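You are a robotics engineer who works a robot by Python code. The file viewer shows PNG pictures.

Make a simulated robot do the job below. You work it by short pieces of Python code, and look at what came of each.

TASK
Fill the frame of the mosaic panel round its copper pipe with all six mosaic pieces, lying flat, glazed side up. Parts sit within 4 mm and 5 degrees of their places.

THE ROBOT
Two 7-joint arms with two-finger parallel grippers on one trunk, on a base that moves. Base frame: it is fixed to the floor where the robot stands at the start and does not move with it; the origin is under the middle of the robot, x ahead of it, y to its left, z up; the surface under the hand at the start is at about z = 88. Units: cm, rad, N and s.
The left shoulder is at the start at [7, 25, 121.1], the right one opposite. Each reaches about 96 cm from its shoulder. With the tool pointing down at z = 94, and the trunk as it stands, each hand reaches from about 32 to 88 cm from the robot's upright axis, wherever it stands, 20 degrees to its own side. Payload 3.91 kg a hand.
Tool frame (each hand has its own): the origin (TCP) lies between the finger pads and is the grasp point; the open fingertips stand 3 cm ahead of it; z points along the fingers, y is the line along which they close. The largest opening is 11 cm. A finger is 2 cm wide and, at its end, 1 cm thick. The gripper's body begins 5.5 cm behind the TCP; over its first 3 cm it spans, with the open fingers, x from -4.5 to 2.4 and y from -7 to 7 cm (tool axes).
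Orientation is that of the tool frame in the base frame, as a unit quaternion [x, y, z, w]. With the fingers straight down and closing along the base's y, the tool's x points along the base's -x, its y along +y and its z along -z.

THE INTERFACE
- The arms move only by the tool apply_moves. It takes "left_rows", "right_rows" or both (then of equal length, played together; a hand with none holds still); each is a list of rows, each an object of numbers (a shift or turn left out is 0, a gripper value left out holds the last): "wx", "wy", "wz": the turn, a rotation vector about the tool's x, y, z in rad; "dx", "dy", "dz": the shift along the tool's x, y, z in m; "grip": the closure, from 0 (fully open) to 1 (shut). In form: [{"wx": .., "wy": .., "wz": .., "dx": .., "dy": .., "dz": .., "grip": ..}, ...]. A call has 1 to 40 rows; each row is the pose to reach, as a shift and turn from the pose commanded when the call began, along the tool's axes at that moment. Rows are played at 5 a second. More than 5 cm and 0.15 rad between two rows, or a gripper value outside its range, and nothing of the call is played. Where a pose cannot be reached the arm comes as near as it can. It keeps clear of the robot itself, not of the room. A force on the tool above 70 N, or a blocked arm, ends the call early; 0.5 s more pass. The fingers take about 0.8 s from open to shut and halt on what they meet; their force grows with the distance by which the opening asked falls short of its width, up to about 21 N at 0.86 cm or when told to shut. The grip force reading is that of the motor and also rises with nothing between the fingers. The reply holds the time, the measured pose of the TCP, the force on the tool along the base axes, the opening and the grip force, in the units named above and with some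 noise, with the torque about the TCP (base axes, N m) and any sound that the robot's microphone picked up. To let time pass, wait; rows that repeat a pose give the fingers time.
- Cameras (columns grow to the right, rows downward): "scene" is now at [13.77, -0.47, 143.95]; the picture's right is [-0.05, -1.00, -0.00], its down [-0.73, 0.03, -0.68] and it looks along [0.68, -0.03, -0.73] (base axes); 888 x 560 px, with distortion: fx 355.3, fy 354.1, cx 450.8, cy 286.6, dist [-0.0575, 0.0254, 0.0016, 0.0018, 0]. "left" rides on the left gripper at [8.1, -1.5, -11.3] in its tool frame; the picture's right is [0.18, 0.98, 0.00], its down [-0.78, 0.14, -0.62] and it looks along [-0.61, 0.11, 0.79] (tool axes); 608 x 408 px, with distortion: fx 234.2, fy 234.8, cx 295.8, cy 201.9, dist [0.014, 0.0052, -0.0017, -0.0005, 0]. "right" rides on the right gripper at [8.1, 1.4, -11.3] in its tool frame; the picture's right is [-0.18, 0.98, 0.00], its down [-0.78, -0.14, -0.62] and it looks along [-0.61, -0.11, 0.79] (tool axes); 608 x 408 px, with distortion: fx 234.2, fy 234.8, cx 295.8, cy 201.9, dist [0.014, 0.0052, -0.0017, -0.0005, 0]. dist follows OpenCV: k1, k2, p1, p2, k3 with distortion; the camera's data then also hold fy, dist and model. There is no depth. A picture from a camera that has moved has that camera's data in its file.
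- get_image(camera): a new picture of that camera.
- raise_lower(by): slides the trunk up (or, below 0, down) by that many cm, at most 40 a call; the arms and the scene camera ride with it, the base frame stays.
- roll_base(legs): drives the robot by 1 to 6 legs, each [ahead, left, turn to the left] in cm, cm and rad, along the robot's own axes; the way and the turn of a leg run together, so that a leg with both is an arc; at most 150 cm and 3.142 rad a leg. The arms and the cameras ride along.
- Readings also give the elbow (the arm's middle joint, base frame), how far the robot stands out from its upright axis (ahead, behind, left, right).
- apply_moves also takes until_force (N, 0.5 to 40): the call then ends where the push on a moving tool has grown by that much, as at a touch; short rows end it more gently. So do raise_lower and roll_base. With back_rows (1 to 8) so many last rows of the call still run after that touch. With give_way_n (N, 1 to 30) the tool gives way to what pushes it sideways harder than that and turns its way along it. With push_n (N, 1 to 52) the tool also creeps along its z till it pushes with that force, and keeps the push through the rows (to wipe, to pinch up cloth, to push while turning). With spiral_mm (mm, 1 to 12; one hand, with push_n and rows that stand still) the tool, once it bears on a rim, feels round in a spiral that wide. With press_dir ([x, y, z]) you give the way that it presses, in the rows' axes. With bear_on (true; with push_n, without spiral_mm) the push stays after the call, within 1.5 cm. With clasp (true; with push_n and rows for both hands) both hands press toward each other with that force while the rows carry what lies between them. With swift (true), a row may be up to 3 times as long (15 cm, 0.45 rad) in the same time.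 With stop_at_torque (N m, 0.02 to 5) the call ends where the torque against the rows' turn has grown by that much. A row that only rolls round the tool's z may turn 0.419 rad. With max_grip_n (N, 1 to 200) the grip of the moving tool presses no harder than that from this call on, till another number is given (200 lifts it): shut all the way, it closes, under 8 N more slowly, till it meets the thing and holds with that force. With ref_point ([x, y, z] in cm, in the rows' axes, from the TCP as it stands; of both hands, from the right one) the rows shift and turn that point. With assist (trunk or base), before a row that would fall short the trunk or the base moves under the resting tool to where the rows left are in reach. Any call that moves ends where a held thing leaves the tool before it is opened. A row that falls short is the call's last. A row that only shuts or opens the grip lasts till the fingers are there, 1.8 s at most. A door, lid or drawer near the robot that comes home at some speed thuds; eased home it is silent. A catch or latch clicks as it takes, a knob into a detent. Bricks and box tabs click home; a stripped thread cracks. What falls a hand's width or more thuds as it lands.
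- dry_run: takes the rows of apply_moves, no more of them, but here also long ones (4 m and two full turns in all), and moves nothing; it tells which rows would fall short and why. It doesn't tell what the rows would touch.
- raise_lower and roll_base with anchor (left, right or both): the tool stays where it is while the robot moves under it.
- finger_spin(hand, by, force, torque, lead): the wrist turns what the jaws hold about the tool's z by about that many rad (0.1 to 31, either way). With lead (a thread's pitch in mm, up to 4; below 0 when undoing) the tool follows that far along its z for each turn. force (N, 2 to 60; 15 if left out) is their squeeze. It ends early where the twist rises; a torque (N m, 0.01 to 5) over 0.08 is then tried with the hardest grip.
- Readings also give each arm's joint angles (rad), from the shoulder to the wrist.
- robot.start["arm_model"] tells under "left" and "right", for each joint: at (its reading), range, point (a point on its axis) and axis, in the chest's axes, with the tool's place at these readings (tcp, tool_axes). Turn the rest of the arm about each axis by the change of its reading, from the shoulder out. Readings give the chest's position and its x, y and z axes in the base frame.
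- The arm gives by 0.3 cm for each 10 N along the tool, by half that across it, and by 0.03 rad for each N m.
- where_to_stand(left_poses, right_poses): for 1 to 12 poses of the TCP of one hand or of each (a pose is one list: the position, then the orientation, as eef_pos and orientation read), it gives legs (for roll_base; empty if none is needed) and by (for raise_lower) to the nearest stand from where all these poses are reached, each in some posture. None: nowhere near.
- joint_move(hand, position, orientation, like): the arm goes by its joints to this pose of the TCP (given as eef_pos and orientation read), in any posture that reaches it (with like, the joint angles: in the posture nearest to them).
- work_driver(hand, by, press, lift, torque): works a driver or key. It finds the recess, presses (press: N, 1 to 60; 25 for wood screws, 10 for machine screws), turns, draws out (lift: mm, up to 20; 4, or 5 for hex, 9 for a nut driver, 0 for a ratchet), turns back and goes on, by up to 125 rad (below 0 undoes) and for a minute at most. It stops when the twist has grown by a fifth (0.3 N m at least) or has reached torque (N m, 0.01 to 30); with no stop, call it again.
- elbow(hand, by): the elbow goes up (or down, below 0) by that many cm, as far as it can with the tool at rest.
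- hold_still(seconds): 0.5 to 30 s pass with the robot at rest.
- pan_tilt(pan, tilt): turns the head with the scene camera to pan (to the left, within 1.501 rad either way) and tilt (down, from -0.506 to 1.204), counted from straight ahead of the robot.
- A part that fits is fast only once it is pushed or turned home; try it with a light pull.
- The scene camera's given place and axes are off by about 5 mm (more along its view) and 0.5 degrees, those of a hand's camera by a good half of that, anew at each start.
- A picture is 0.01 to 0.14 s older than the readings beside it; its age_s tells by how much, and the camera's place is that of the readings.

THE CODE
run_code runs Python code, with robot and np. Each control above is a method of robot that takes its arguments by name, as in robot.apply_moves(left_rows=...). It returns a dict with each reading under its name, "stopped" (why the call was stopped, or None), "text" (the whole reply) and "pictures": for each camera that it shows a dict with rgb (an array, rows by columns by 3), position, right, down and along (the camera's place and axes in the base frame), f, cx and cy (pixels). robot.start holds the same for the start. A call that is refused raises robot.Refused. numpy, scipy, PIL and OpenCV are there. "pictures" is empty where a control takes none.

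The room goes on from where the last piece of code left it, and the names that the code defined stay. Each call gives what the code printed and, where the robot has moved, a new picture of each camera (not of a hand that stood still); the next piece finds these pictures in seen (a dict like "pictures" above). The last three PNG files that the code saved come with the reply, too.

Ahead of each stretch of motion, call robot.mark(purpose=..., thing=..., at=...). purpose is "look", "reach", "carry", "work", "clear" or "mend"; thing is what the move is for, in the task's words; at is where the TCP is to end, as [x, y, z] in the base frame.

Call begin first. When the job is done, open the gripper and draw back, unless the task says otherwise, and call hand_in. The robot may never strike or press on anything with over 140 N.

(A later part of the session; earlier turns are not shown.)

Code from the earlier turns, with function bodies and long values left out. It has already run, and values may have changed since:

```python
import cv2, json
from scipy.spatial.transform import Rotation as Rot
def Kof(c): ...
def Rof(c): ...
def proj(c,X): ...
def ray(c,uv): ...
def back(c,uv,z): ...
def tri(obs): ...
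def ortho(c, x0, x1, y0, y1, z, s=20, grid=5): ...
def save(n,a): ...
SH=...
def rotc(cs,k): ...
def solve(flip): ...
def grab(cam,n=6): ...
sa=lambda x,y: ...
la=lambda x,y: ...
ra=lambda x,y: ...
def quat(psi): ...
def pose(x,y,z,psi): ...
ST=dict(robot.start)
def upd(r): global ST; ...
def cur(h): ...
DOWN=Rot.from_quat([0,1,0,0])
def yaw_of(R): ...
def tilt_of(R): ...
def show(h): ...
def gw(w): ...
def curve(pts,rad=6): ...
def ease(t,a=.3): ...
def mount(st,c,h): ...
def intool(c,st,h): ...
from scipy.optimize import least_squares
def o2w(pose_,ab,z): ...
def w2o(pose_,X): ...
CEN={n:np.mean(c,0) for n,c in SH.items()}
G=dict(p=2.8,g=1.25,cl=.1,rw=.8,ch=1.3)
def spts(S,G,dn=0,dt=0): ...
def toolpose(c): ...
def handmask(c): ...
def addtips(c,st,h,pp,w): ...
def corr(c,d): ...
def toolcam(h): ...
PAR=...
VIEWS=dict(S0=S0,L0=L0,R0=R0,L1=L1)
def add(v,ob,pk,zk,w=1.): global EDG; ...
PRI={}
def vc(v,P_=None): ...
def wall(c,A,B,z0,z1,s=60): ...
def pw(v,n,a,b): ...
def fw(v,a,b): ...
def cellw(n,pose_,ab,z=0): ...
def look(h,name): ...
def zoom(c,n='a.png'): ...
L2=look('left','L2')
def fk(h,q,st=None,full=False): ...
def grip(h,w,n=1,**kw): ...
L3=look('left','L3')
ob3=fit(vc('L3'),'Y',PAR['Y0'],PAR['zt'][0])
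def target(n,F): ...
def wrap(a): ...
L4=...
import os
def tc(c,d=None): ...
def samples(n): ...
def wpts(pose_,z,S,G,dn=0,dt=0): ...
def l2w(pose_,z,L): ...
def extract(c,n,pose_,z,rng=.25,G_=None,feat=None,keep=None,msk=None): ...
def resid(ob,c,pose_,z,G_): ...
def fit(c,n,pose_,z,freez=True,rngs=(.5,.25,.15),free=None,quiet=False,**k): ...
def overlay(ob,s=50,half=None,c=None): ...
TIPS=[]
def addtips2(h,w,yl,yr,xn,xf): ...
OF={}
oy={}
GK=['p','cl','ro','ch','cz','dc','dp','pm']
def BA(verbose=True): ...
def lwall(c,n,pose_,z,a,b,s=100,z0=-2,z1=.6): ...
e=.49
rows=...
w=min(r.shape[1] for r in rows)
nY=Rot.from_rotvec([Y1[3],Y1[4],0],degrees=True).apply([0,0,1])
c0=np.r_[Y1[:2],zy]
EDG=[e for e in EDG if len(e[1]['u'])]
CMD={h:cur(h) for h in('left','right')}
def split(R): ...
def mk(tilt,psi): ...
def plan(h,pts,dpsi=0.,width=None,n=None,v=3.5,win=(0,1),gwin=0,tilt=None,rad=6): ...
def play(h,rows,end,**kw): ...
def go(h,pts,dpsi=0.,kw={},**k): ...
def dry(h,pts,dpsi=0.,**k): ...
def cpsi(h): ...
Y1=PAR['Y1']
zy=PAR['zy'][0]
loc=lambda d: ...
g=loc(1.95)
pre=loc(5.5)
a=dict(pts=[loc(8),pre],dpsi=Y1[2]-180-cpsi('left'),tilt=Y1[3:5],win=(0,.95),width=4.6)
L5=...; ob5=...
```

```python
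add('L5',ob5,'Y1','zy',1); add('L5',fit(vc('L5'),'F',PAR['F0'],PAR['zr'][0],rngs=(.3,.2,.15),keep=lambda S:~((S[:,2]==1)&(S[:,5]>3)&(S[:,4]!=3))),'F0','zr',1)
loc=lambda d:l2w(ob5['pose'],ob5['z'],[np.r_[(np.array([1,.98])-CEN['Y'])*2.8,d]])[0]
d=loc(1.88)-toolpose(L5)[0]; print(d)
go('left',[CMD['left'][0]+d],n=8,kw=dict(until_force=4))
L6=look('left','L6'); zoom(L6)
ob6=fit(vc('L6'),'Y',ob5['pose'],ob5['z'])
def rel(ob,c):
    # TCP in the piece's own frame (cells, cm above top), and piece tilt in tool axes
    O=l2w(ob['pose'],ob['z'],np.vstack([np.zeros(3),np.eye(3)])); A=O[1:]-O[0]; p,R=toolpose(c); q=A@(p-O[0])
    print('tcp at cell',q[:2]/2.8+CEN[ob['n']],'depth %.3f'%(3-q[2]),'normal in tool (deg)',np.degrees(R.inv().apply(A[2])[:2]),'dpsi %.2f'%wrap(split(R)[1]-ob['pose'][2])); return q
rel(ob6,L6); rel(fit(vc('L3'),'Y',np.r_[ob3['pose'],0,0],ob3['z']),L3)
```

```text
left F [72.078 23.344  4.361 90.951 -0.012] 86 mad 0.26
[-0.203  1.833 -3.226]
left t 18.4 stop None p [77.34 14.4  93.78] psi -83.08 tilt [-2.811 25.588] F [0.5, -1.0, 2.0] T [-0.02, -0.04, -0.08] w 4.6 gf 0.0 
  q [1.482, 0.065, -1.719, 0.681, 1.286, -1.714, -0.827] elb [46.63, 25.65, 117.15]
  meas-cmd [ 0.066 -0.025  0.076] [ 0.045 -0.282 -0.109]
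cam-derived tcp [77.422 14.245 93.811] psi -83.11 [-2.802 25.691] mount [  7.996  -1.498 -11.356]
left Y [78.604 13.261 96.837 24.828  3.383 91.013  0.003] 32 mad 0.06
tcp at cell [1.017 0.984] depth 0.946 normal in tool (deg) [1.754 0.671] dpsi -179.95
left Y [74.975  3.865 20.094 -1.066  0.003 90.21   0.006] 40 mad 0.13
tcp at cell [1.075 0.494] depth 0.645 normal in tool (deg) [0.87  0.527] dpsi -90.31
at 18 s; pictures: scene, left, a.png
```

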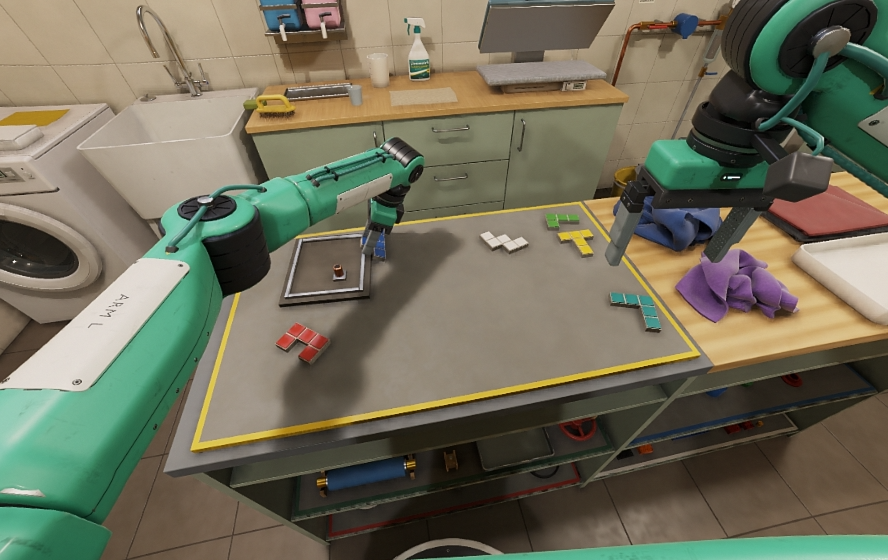

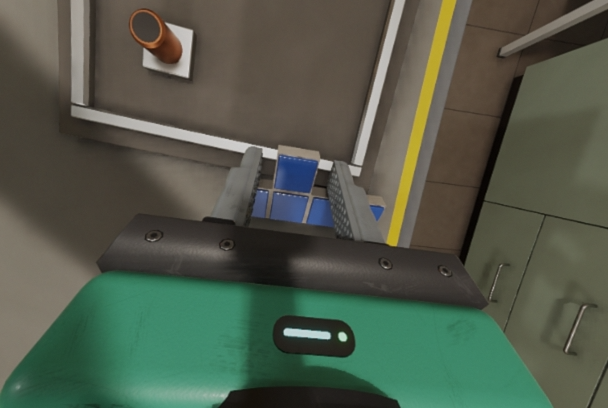

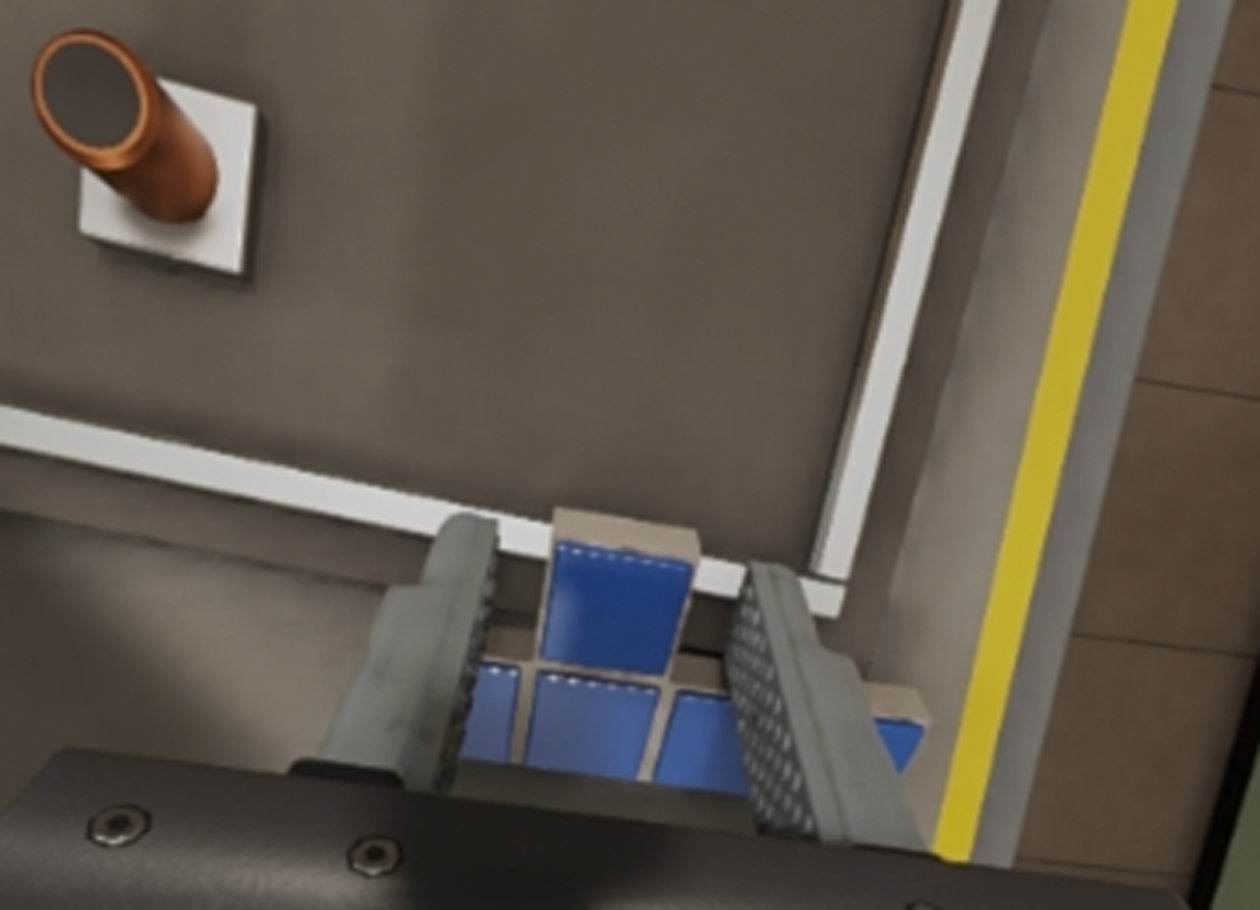

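```python
grip('left',1.5)
L7=look('left','L7'); ob7=fit(vc('L7'),'Y',ob6['pose'],ob6['z']); rel(ob7,L7)
def carried(ob,c0,c1):
    O=l2w(ob['pose'],ob['z'],np.vstack([np.zeros(3),np.eye(3)])); p0,R0_=toolpose(c0);p1,R1=toolpose(c1)
    O=p1+(R1*R0_.inv()).apply(O-p0); A=O[1:]-O[0]
    t,psi=split(Rot.from_matrix(np.array([-A[1],-A[0],-A[2]]).T)); return np.r_[O[0,:2],psi,t],O[0,2]
robot.mark(purpose='carry',thing='blue mosaic piece',at=[76.3,20.8,93.3])
go('left',[[77.1,16.2,95.2]],tilt=(0,0),n=6,win=(.1,1))
L8=look('left','L8'); ob8=fit(vc('L8'),'Y',*carried(ob7,L7,L8)); rel(ob8,L8)
def crop(c,s=7): return cv2.resize(c['rgb'][125:245,215:400],None,fx=s,fy=s,interpolation=cv2.INTER_CUBIC)
save('a.png',np.vstack([crop(L7,6),crop(L8,6)]))
```

```text
left t 19.0 stop None p [77.36 14.38 93.75] psi -83.08 tilt [-2.819 25.729] F [2.7, -0.2, 2.7] T [-0.04, -0.09, -0.06] w 2.6 gf 20.8 
  q [1.482, 0.065, -1.719, 0.682, 1.286, -1.712, -0.827] elb [46.79, 25.71, 117.1]
cam-derived tcp [77.441 14.229 93.793] psi -83.17 [-2.687 25.721] mount [  8.034  -1.515 -11.342]
left Y [78.647 13.277 96.532 26.025  3.478 91.174  0.013] 16 mad 0.04
tcp at cell [1.004 0.96 ] depth 1.140 normal in tool (deg) [0.573 0.738] dpsi -179.70
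left t 20.6 stop None p [76.98 16.16 95.29] psi -83.19 tilt [0.238 0.095] F [-0.4, 0.5, -1.0] T [0.02, -0.01, -0.05] w 2.6 gf 21.4 
  q [1.456, 0.33, -1.518, 0.949, 1.47, -1.515, -0.831] elb [44.91, 35.93, 116.65]
  meas-cmd [-0.12 -0.04  0.09] [ 0.096 -0.238 -0.151]
cam-derived tcp [77.173 16.13  95.193] psi -83.08 [0.063 0.214] mount [  8.066  -1.357 -11.167]
left Y [78.451 14.259 95.45   0.617  2.165 93.545  0.01 ] 15 mad 0.08
tcp at cell [0.988 0.917] depth 1.421 normal in tool (deg) [-0.668  2.163] dpsi -178.53
at 21 s; pictures: scene, left, a.png
```

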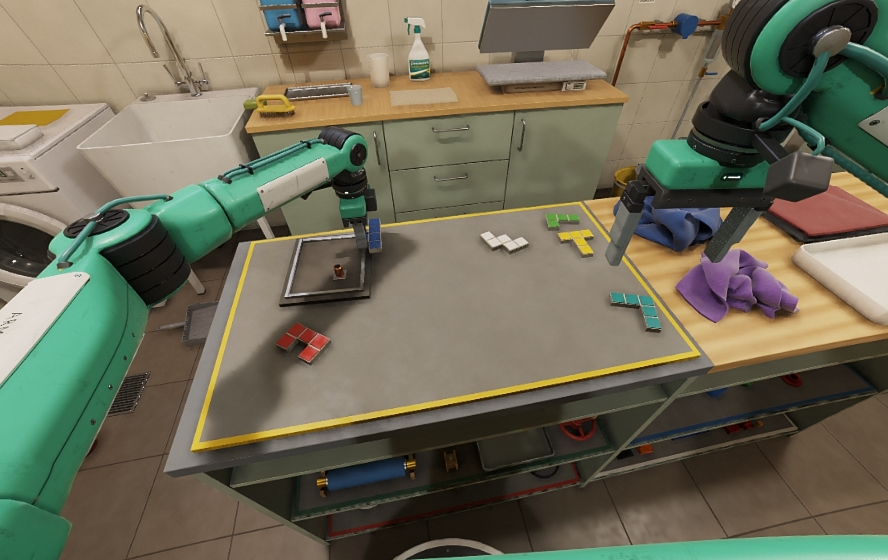

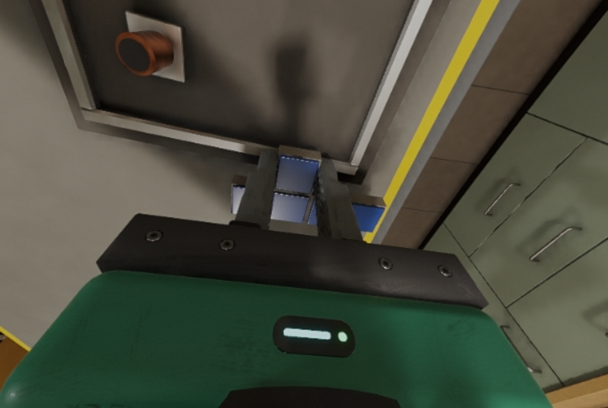

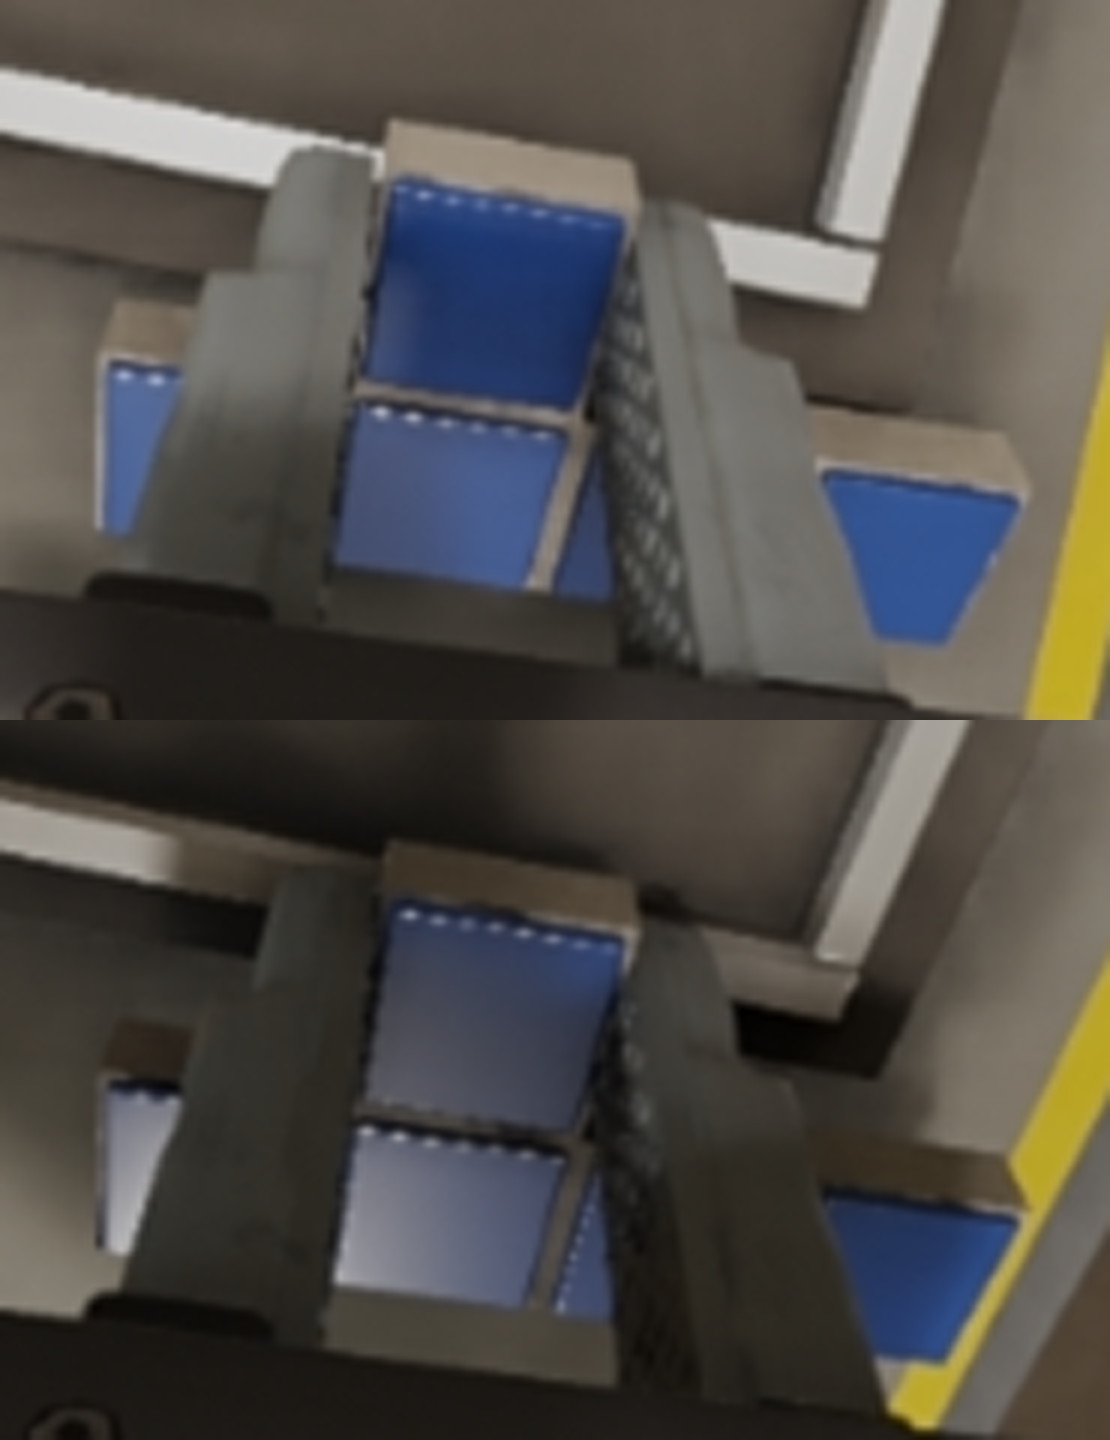

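```python
F=PAR['F0'].copy(); T=target('Y',F); t=cellw('Y',T,(1,.97),94.6); dp=wrap(T[2]-180-cpsi('left')); print(t,dp)
go('left',[t+[0,-1,.6],t],dp,rad=1)
L9=look('left','L9')
def wide(c,n='a.png',g=1.2): save(n,np.clip(g*cv2.resize(c['img'][:270],None,fx=2.4,fy=2.4,interpolation=cv2.INTER_CUBIC),0,255).astype(np.uint8))
wide(L9)
def pmask(c,n,pose_,z,m=None,e=.53):
    m=np.zeros(c['rgb'].shape[:2],np.uint8) if m is None else m
    for cc in SH[n]:
        L=[np.r_[(np.array(cc)+[a,b]-CEN[n])*2.8,d] for a in(-e,e) for b in(-e,e) for d in(0,-1.2)]
        U=proj(c,l2w(pose_,z,L))
        if abs(U).max()<5000: cv2.fillConvexPoly(m,cv2.convexHull(np.round(U).astype(np.int32)),1)
    return m
def handmask(c):
    m=np.zeros(c['rgb'].shape[:2],np.uint8)
    if c['cam']=='scene': return m
    tcam=corr(toolcam(c['cam']),PAR[c['cam']]); w=c['w']/2+.05
    def box(x,y,z):
        X=np.array([[a,b,d] for a in x for b in y for d in z]); cv2.fillConvexPoly(m,cv2.convexHull(np.round(proj(tcam,X)).astype(np.int32)),1)
    box((-4.5,2.45),(-6.5,6.5),(-5.5,-7))
    for s in (1,-1):
        box((-1.,1.05),(s*w,s*(w+1.15)),(3,0)); box((-1.,1.05),(s*w,s*(w+1.7)),(.8,-6))
    return cv2.dilate(m,np.ones((3,3),np.uint8))
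ob9=fit(vc('L9'),'Y',*carried(ob7,L7,L9),rngs=(.25,.15)); rel(ob9,L9)
of9=fit(vc('L9'),'F',F,PAR['zr'][0],rngs=(.35,.2,.15),msk=pmask(vc('L9'),'Y',ob9['pose'],ob9['z']))
save('b.png',np.hstack([overlay(of9,40),overlay(ob9,60,8)]))
m=handmask(L9); o=L9['rgb'].copy(); o[cv2.morphologyEx(m,cv2.MORPH_GRADIENT,np.ones((2,2),np.uint8))>0]=(255,0,255); save('c.png',crop(dict(rgb=o),6))
```

```text
[76.384 20.839 94.6  ] 87.41493721064637
left t 23.9 stop None p [76.39 20.86 94.51] psi 4.36 tilt [-0.225 -0.123] F [-0.3, 0.5, -1.1] T [-0.03, 0.05, 0.0] w 2.6 gf 21.1 
  q [1.436, 0.422, -1.501, 1.005, 1.461, -1.517, 0.656] elb [43.83, 39.57, 116.2]
  meas-cmd [ 0.006  0.021 -0.09 ] [-0.123  0.225 -0.019]
cam-derived tcp [76.484 20.982 94.479] psi 4.32 [-0.282 -0.036] mount [  8.038  -1.458 -11.215]
left Y [  78.617   22.234 -175.98    -0.01    -0.654   92.515    0.01 ] 23 mad 0.12
tcp at cell [1.007 0.983] depth 1.011 normal in tool (deg) [0.935 0.045] dpsi -179.70
left F [72.008 23.503  4.357 90.9   -0.005] 86 mad 0.18
at 24 s; pictures: scene, left, a.png, b.png, c.png
```

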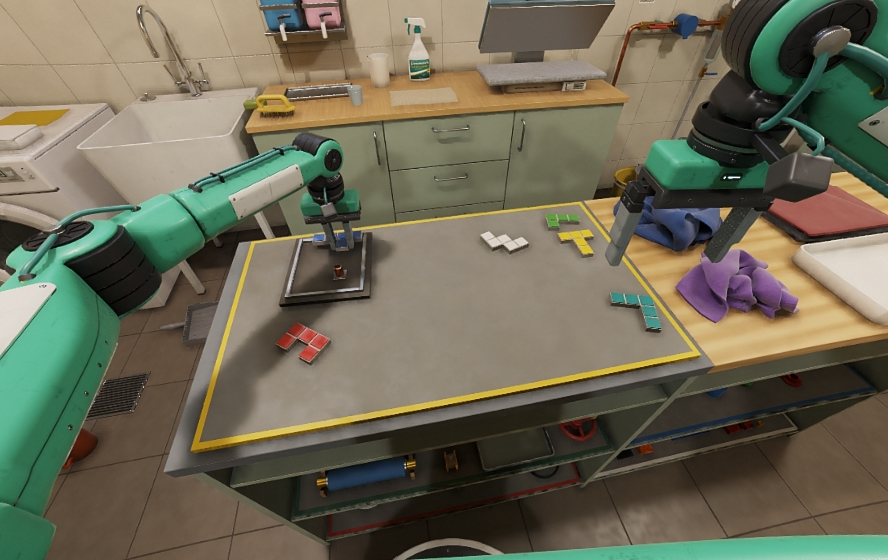

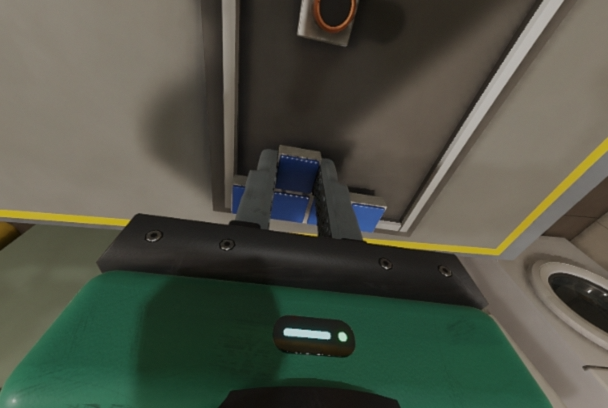

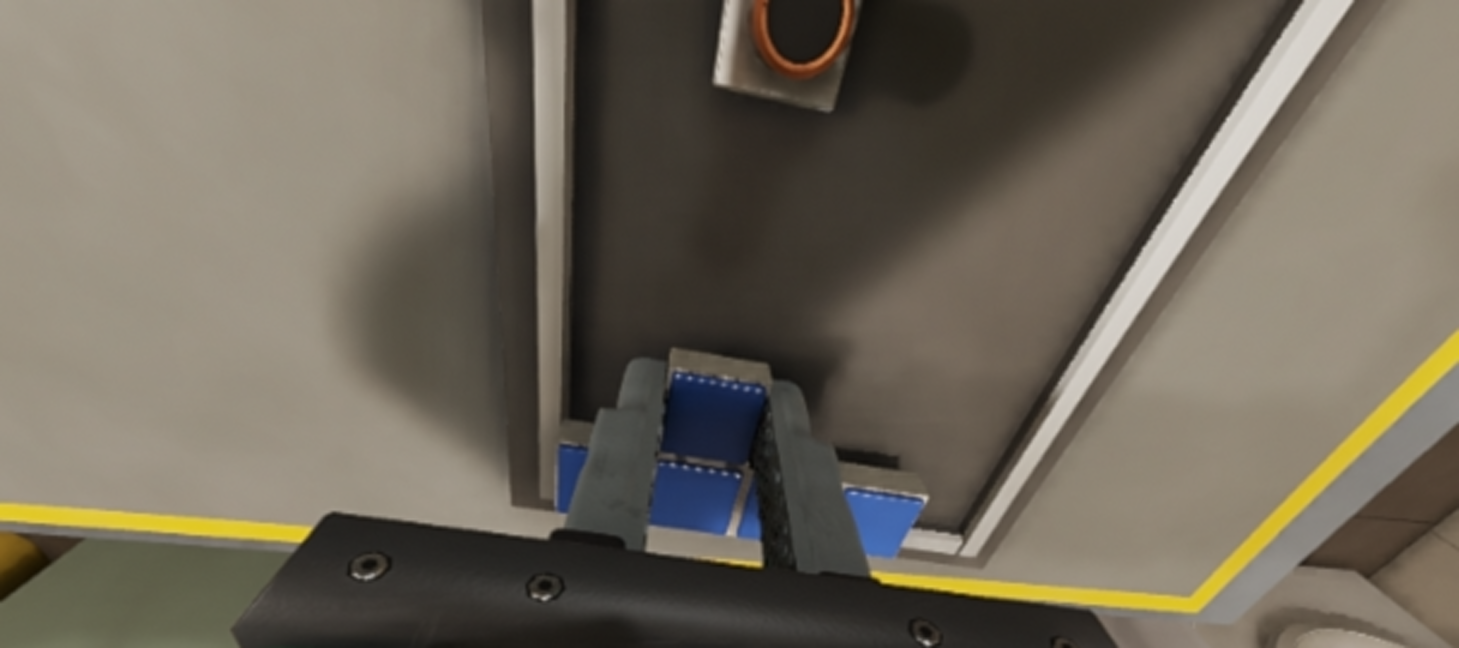

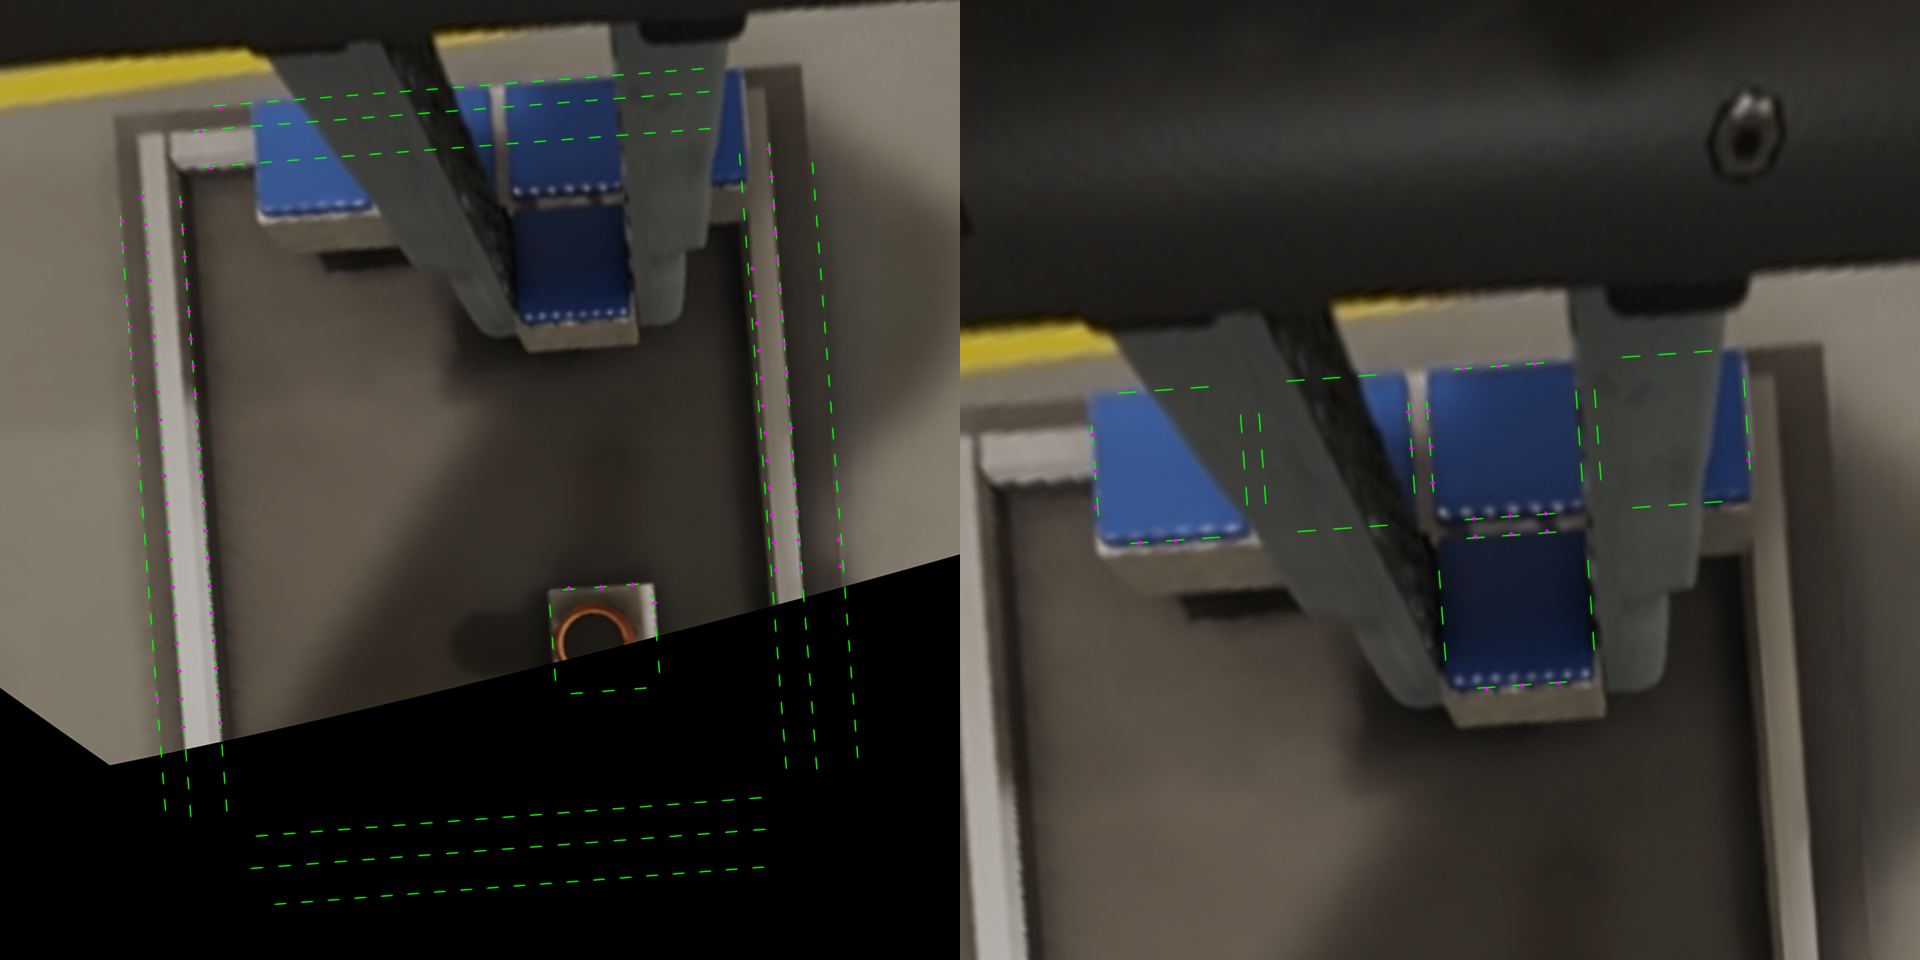

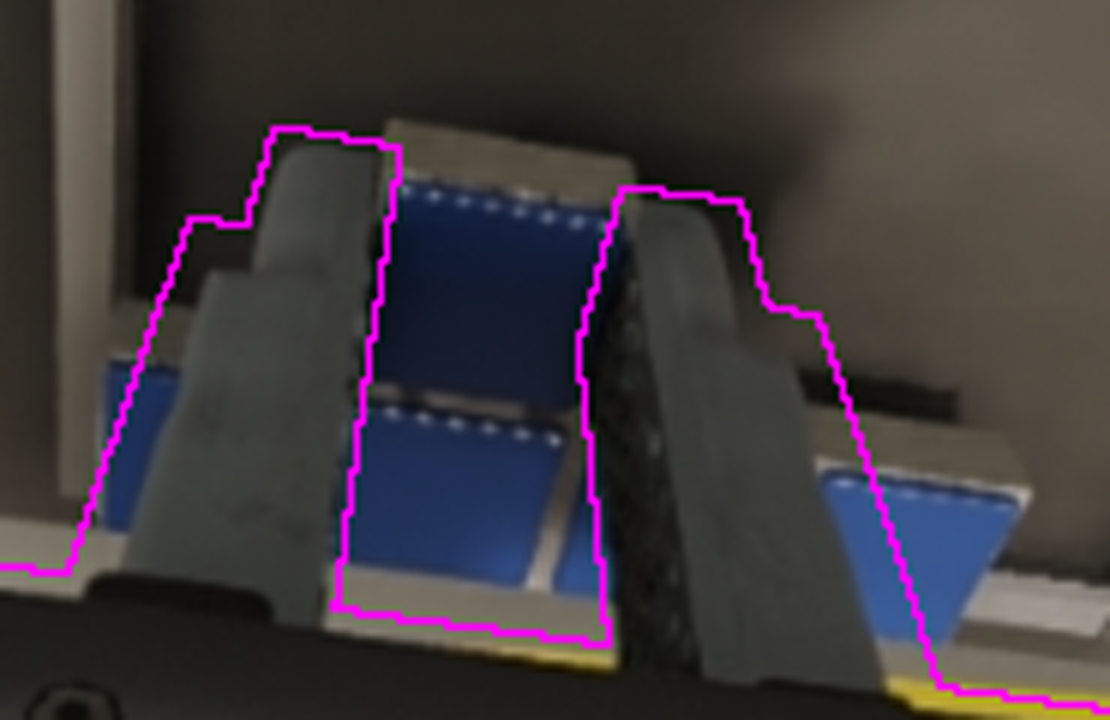

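```python
add('L9',of9,'F0','zr',1)
def err(n,ob,F):
    T=target(n,F); e=w2o(F,ob['pose'][:2])-w2o(F,T[:2]); da=wrap(ob['pose'][2]-T[2]); print(n,'off (right, ahead)',e,'turn %.2f'%da,'z %.2f'%ob['z']); return e,da
err('Y',ob9,of9['pose'])
go('left',[CMD['left'][0]+[0.02,0,-1.4]],.15,n=7,kw=dict(until_force=4))
L10=look('left','L10'); wide(L10)
ob10=fit(vc('L10'),'Y',*carried(ob9,L9,L10),rngs=(.25,.15)); rel(ob10,L10)
of10=fit(vc('L10'),'F',of9['pose'],PAR['zr'][0],rngs=(.35,.2,.15),msk=pmask(vc('L10'),'Y',ob10['pose'],ob10['z'])); err('Y',ob10,of10['pose'])
```

```text
Y off (right, ahead) [0.087 0.052] turn -0.34 z 92.51
left t 26.0 stop stopped in row 7 (left hand): the force on the tool changed by as much as was asked; the commanded pose now lies on the row's line, as far along as the tool got p [76.37 20.96 93.41] psi 4.93 tilt [0.219 0.239] F [0.4, -0.1, 0.1] T [0.01, 0.06, -0.03] w 2.6 gf 20.9 
  q [1.421, 0.422, -1.501, 1.004, 1.445, -1.499, 0.665] elb [43.88, 39.55, 115.4]
  meas-cmd [-0.034  0.121  0.21 ] [ 0.238 -0.22   0.404]
cam-derived tcp [76.435 20.925 93.366] psi 4.74 [0.062 0.185] mount [  8.062  -1.566 -11.22 ]
left Y [  78.575   22.196 -175.363    0.541   -1.097   91.42     0.005] 23 mad 0.13
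tcp at cell [1.015 0.984] depth 1.001 normal in tool (deg) [ 1.06  -0.269] dpsi -179.90
left F [71.97  23.375  4.334 90.893 -0.001] 102 mad 0.14
Y off (right, ahead) [-0.006  0.056] turn 0.30 z 91.42
at 26 s; pictures: scene, left, a.png
```

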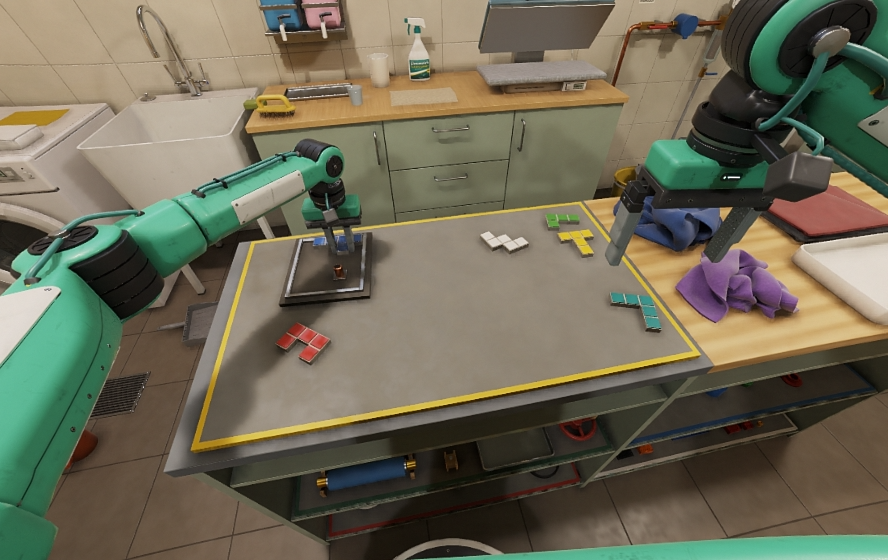

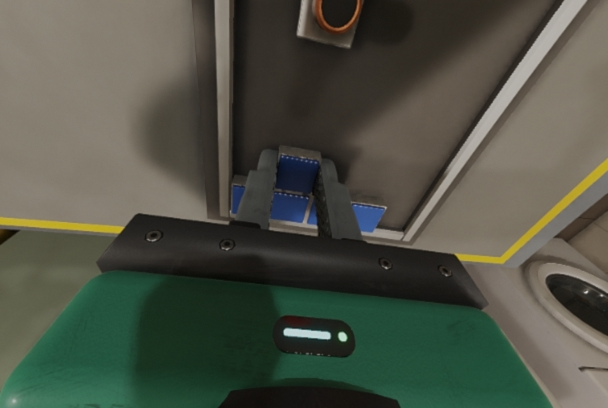

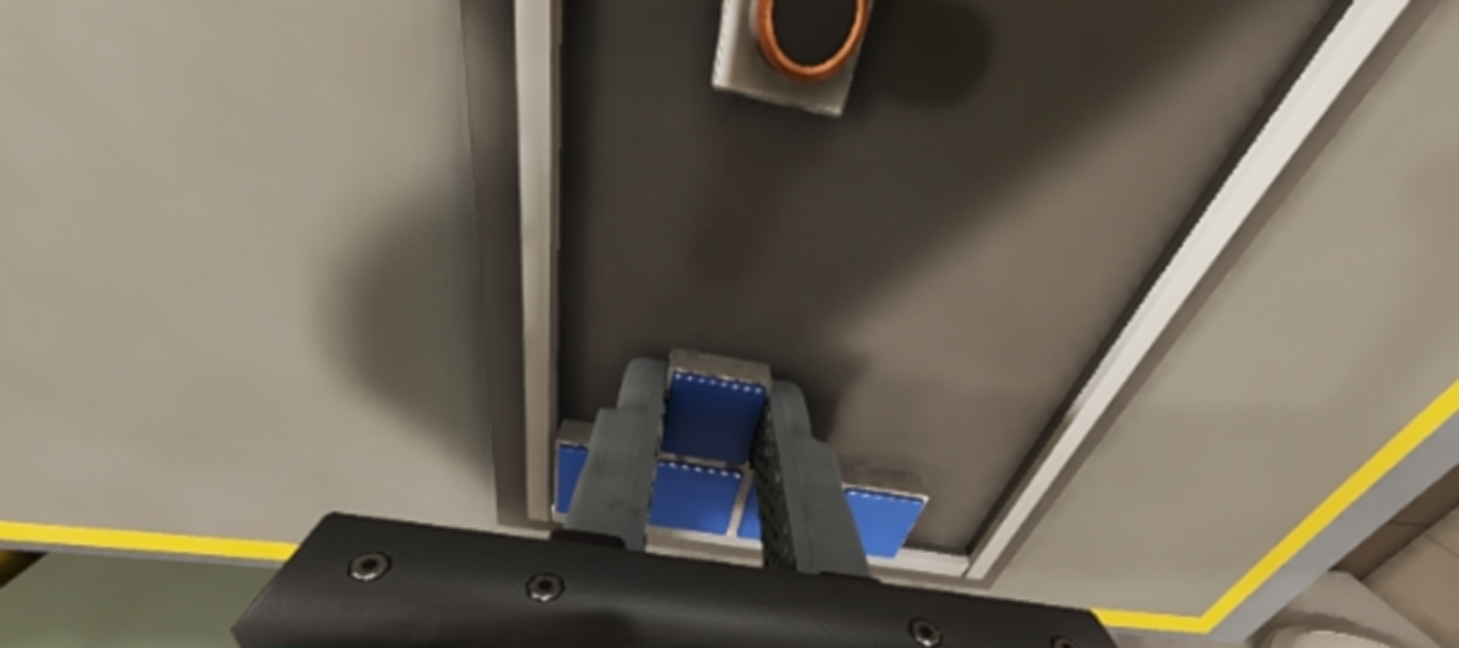

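```python
F=of10['pose']; fdir=lambda r,a:o2w([0,0,F[2]],[r,a],0)
go('left',[CMD['left'][0]+fdir(0,.11)],-.15,n=2,kw=dict(until_force=3))
robot.mark(purpose='clear',thing='blue mosaic piece',at=[52,30,114])
grip('left',4.0)
go('left',[CMD['left'][0]+[0,0,5],CMD['left'][0]+[-2,1,8]],n=5)
L11=look('left','L11'); wide(L11)
ob11=fit(vc('L11'),'Y',target('Y',F),91.4,rngs=(.4,.25,.15))
of11=fit(vc('L11'),'F',F,PAR['zr'][0],rngs=(.35,.2,.15),msk=pmask(vc('L11'),'Y',ob11['pose'],ob11['z'])); err('Y',ob11,of11['pose'])
save('b.png',np.hstack([overlay(of11,40),overlay(ob11,60,8)]))
```

```text
left t 26.7 stop None p [76.44 20.94 93.44] psi 4.81 tilt [0.105 0.234] F [-2.5, 0.9, -0.2] T [-0.02, 0.04, -0.07] w 2.6 gf 20.7 
  q [1.421, 0.417, -1.501, 0.997, 1.445, -1.501, 0.661] elb [44.07, 39.33, 115.48]
  meas-cmd [-0.04  -0.028  0.03 ] [-0.005  0.114  0.036]
left t 27.2 stop None p [76.48 20.95 93.43] psi 4.24 tilt [-0.008  0.229] F [-0.9, 2.7, 2.2] T [-0.01, 0.0, 0.03] w 3.96 gf 0.0 
  q [1.421, 0.415, -1.501, 0.993, 1.445, -1.501, 0.651] elb [44.0, 39.33, 115.39]
left t 29.3 stop None p [ 74.39  21.76 101.46] psi 4.24 tilt [-0.008  0.229] F [0.5, 0.7, -0.1] T [0.02, 0.01, 0.0] w 4.02 gf 0.1 
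  q [1.51, 0.494, -1.463, 1.138, 1.484, -1.618, 0.712] elb [43.11, 42.06, 118.88]
  meas-cmd [-0.09  -0.208  0.05 ] [-0.009  0.23  -0.537]
cam-derived tcp [ 74.579  21.856 101.243] psi 4.27 [-0.113  0.225] mount [  7.933  -1.483 -11.037]
left Y [ 78.586  22.178 184.271  91.484  -0.014] 35 mad 0.08
left F [71.977 23.427  4.494 90.798  0.008] 97 mad 0.18
Y off (right, ahead) [0.082 0.05 ] turn -0.22 z 91.48
at 29 s; pictures: scene, left, a.png, b.png
```

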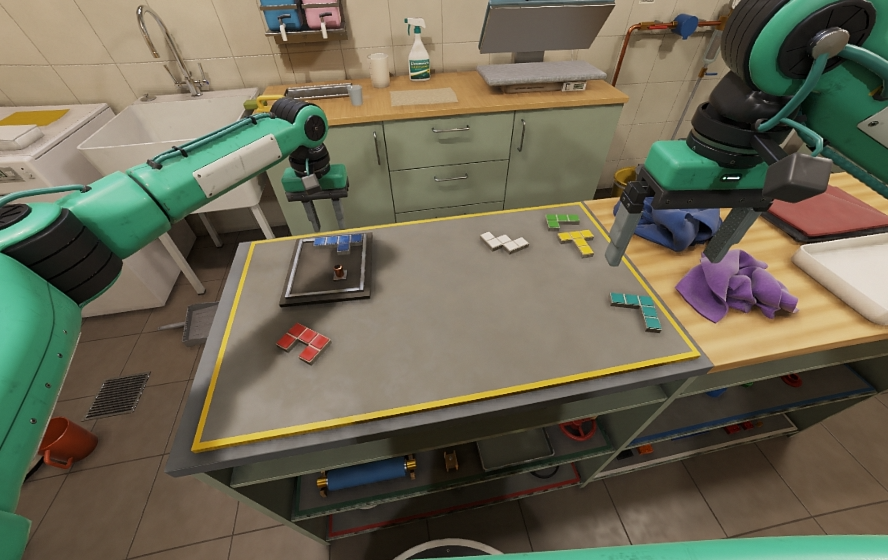

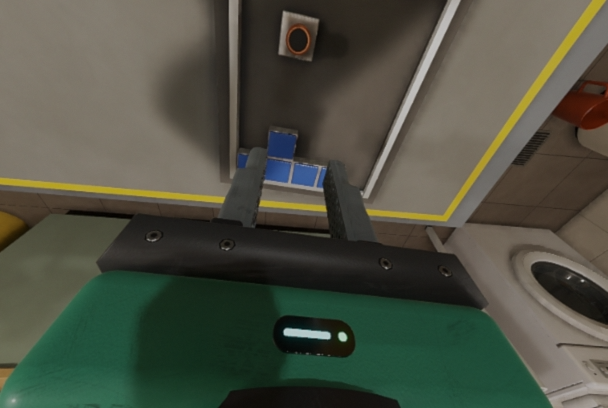

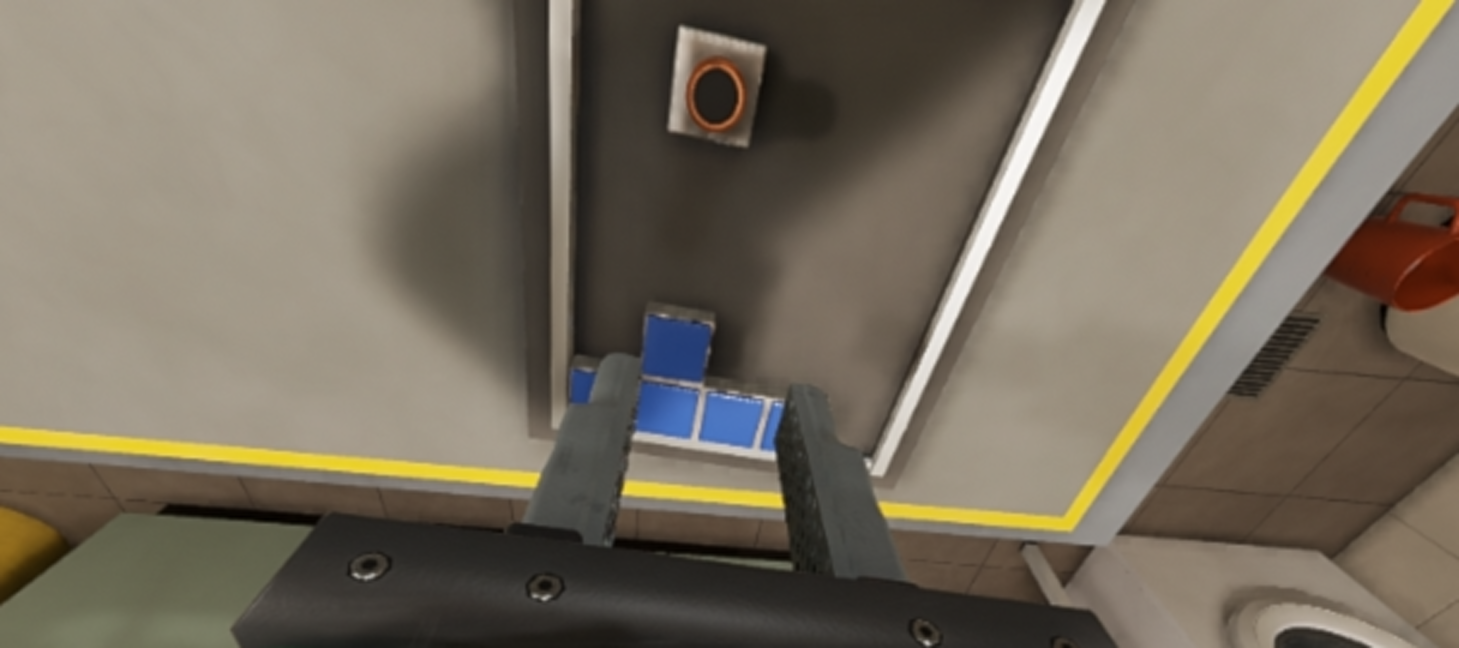

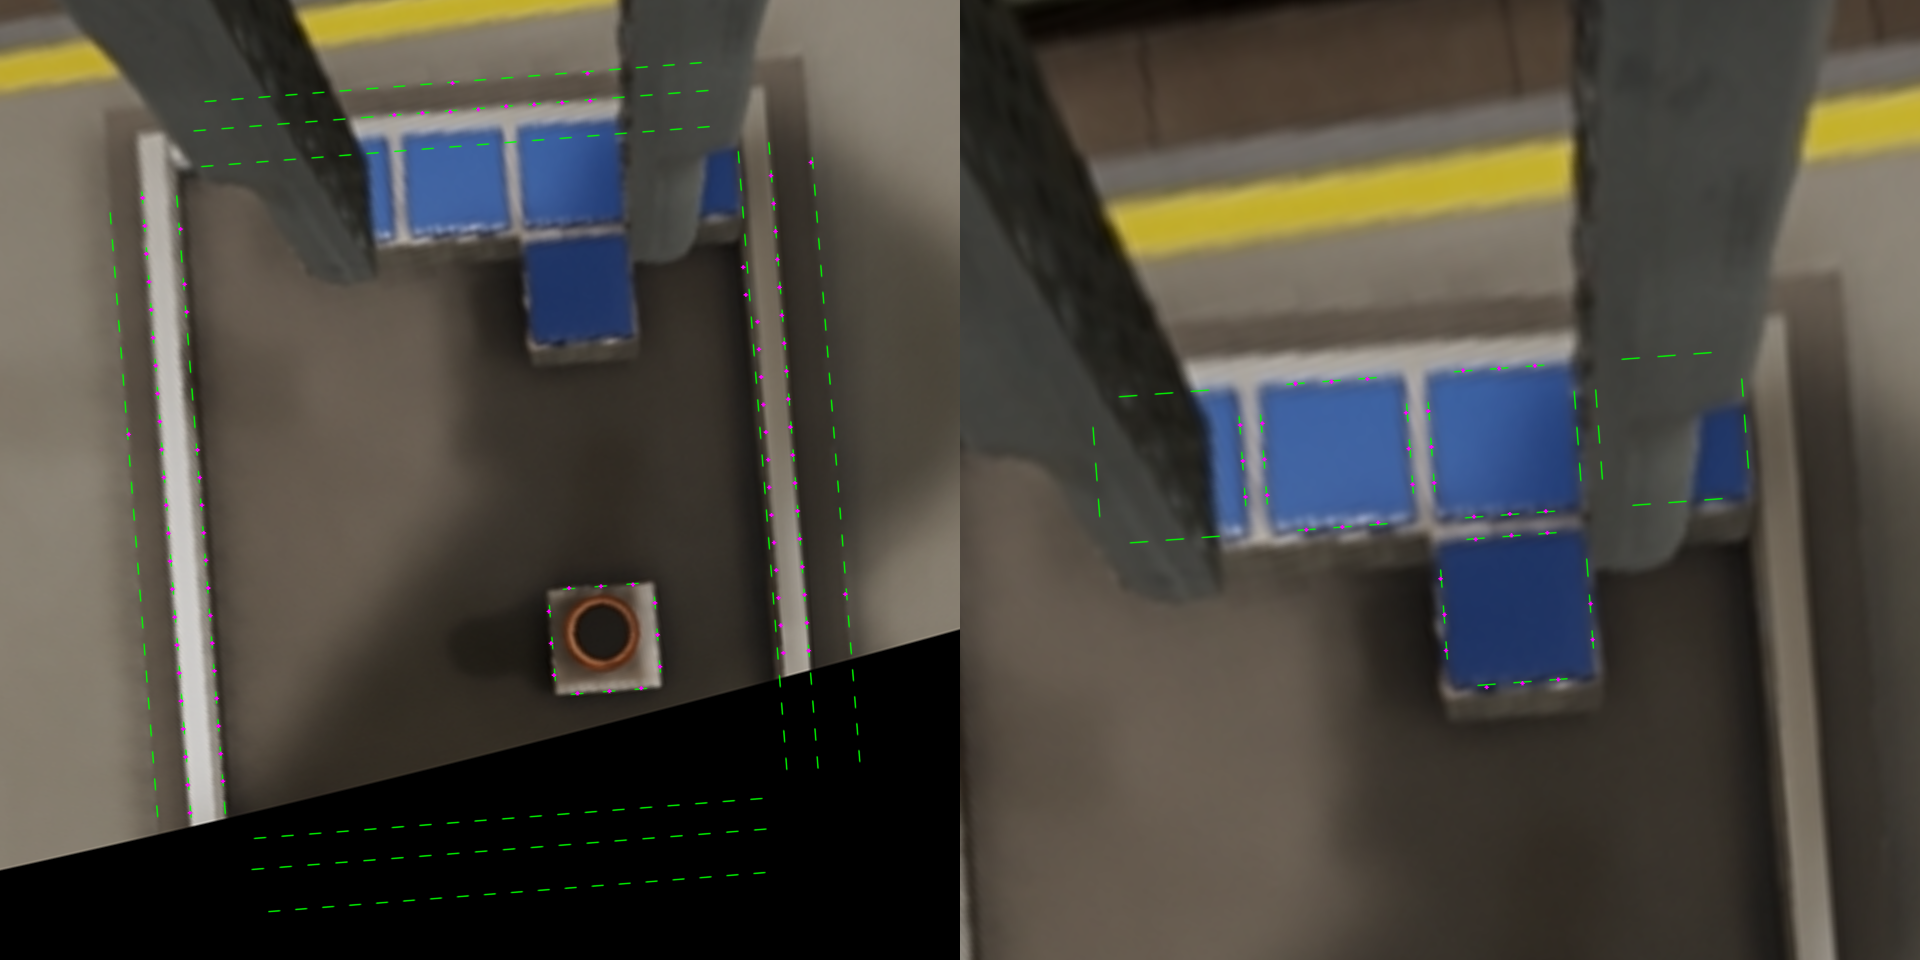

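```python
add('L10',of10,'F0','zr',1);add('L11',of11,'F0','zr',1); PAR['zs']=np.array([91.4]); add('L11',ob11,'Y2','zs',1)
robot.mark(purpose='look',thing='floor to the right of the robot',at=CMD['left'][0].tolist())
upd(robot.pan_tilt(pan=-1.45,tilt=1.0)); print(ST['head pan, tilt'])
```

```text
[-1.45, 1.0]
at 31 s; pictures: scene
```

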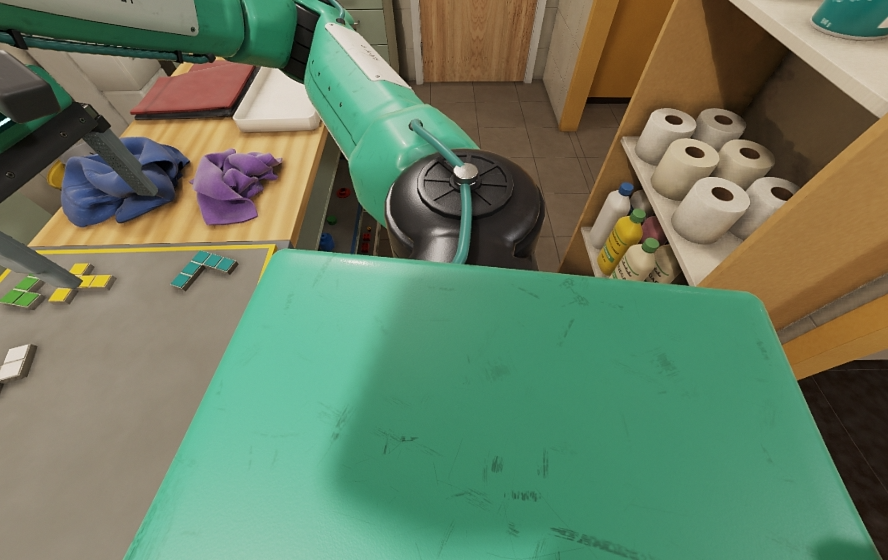

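```python
S5=seen['scene']; print(S5['position'])
for nm,uv in dict(roll1=[(712,192),(749,201)],roll3=[(664,118),(696,126)]).items():
    for z in (70,80,90,100): X=back(S5,uv,z); print(nm,z,X.mean(0),np.linalg.norm(X[0]-X[1]))
for z in (60,70,80,90): print(z,back(S5,[(622,138),(690,284)],z).round(0).tolist())
for z in (110,120,130): print(z,back(S5,[(728,2),(886,115)],z).round(0).tolist())
print(back(S5,[(560,270),(540,270),(580,130)],0))
```

```text
[  6.46  -7.18 142.39]
roll1 70 [-67.433 -95.717  70.   ] 10.419312544572309
roll1 80 [-57.225 -83.486  80.   ] 8.979982175105217
roll1 90 [-47.018 -71.256  90.   ] 7.540651805638112
roll1 100 [-36.81  -59.025 100.   ] 6.10132143617102
roll3 70 [ -61.352 -133.655   70.   ] 11.053349398939927
roll3 80 [ -51.984 -116.184   80.   ] 9.526432780768918
roll3 90 [-42.617 -98.713  90.   ] 7.9995161625979
roll3 100 [-33.249 -81.241 100.   ] 6.472599544426903
60 [[-45.0, -136.0, 60.0], [-55.0, -69.0, 60.0]]
70 [[-39.0, -121.0, 70.0], [-47.0, -61.0, 70.0]]
80 [[-33.0, -105.0, 80.0], [-40.0, -54.0, 80.0]]
90 [[-26.0, -89.0, 90.0], [-32.0, -46.0, 90.0]]
110 [[-47.0, -117.0, 110.0], [-57.0, -70.0, 110.0]]
120 [[-31.0, -83.0, 120.0], [-38.0, -51.0, 120.0]]
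130 [[-14.0, -49.0, 130.0], [-18.0, -31.0, 130.0]]
[[ -35.392 -114.164    0.   ]
 [ -25.525 -112.908    0.   ]
 [ -55.    -235.111    0.   ]]
at 31 s; pictures: none, as the robot has not moved
```

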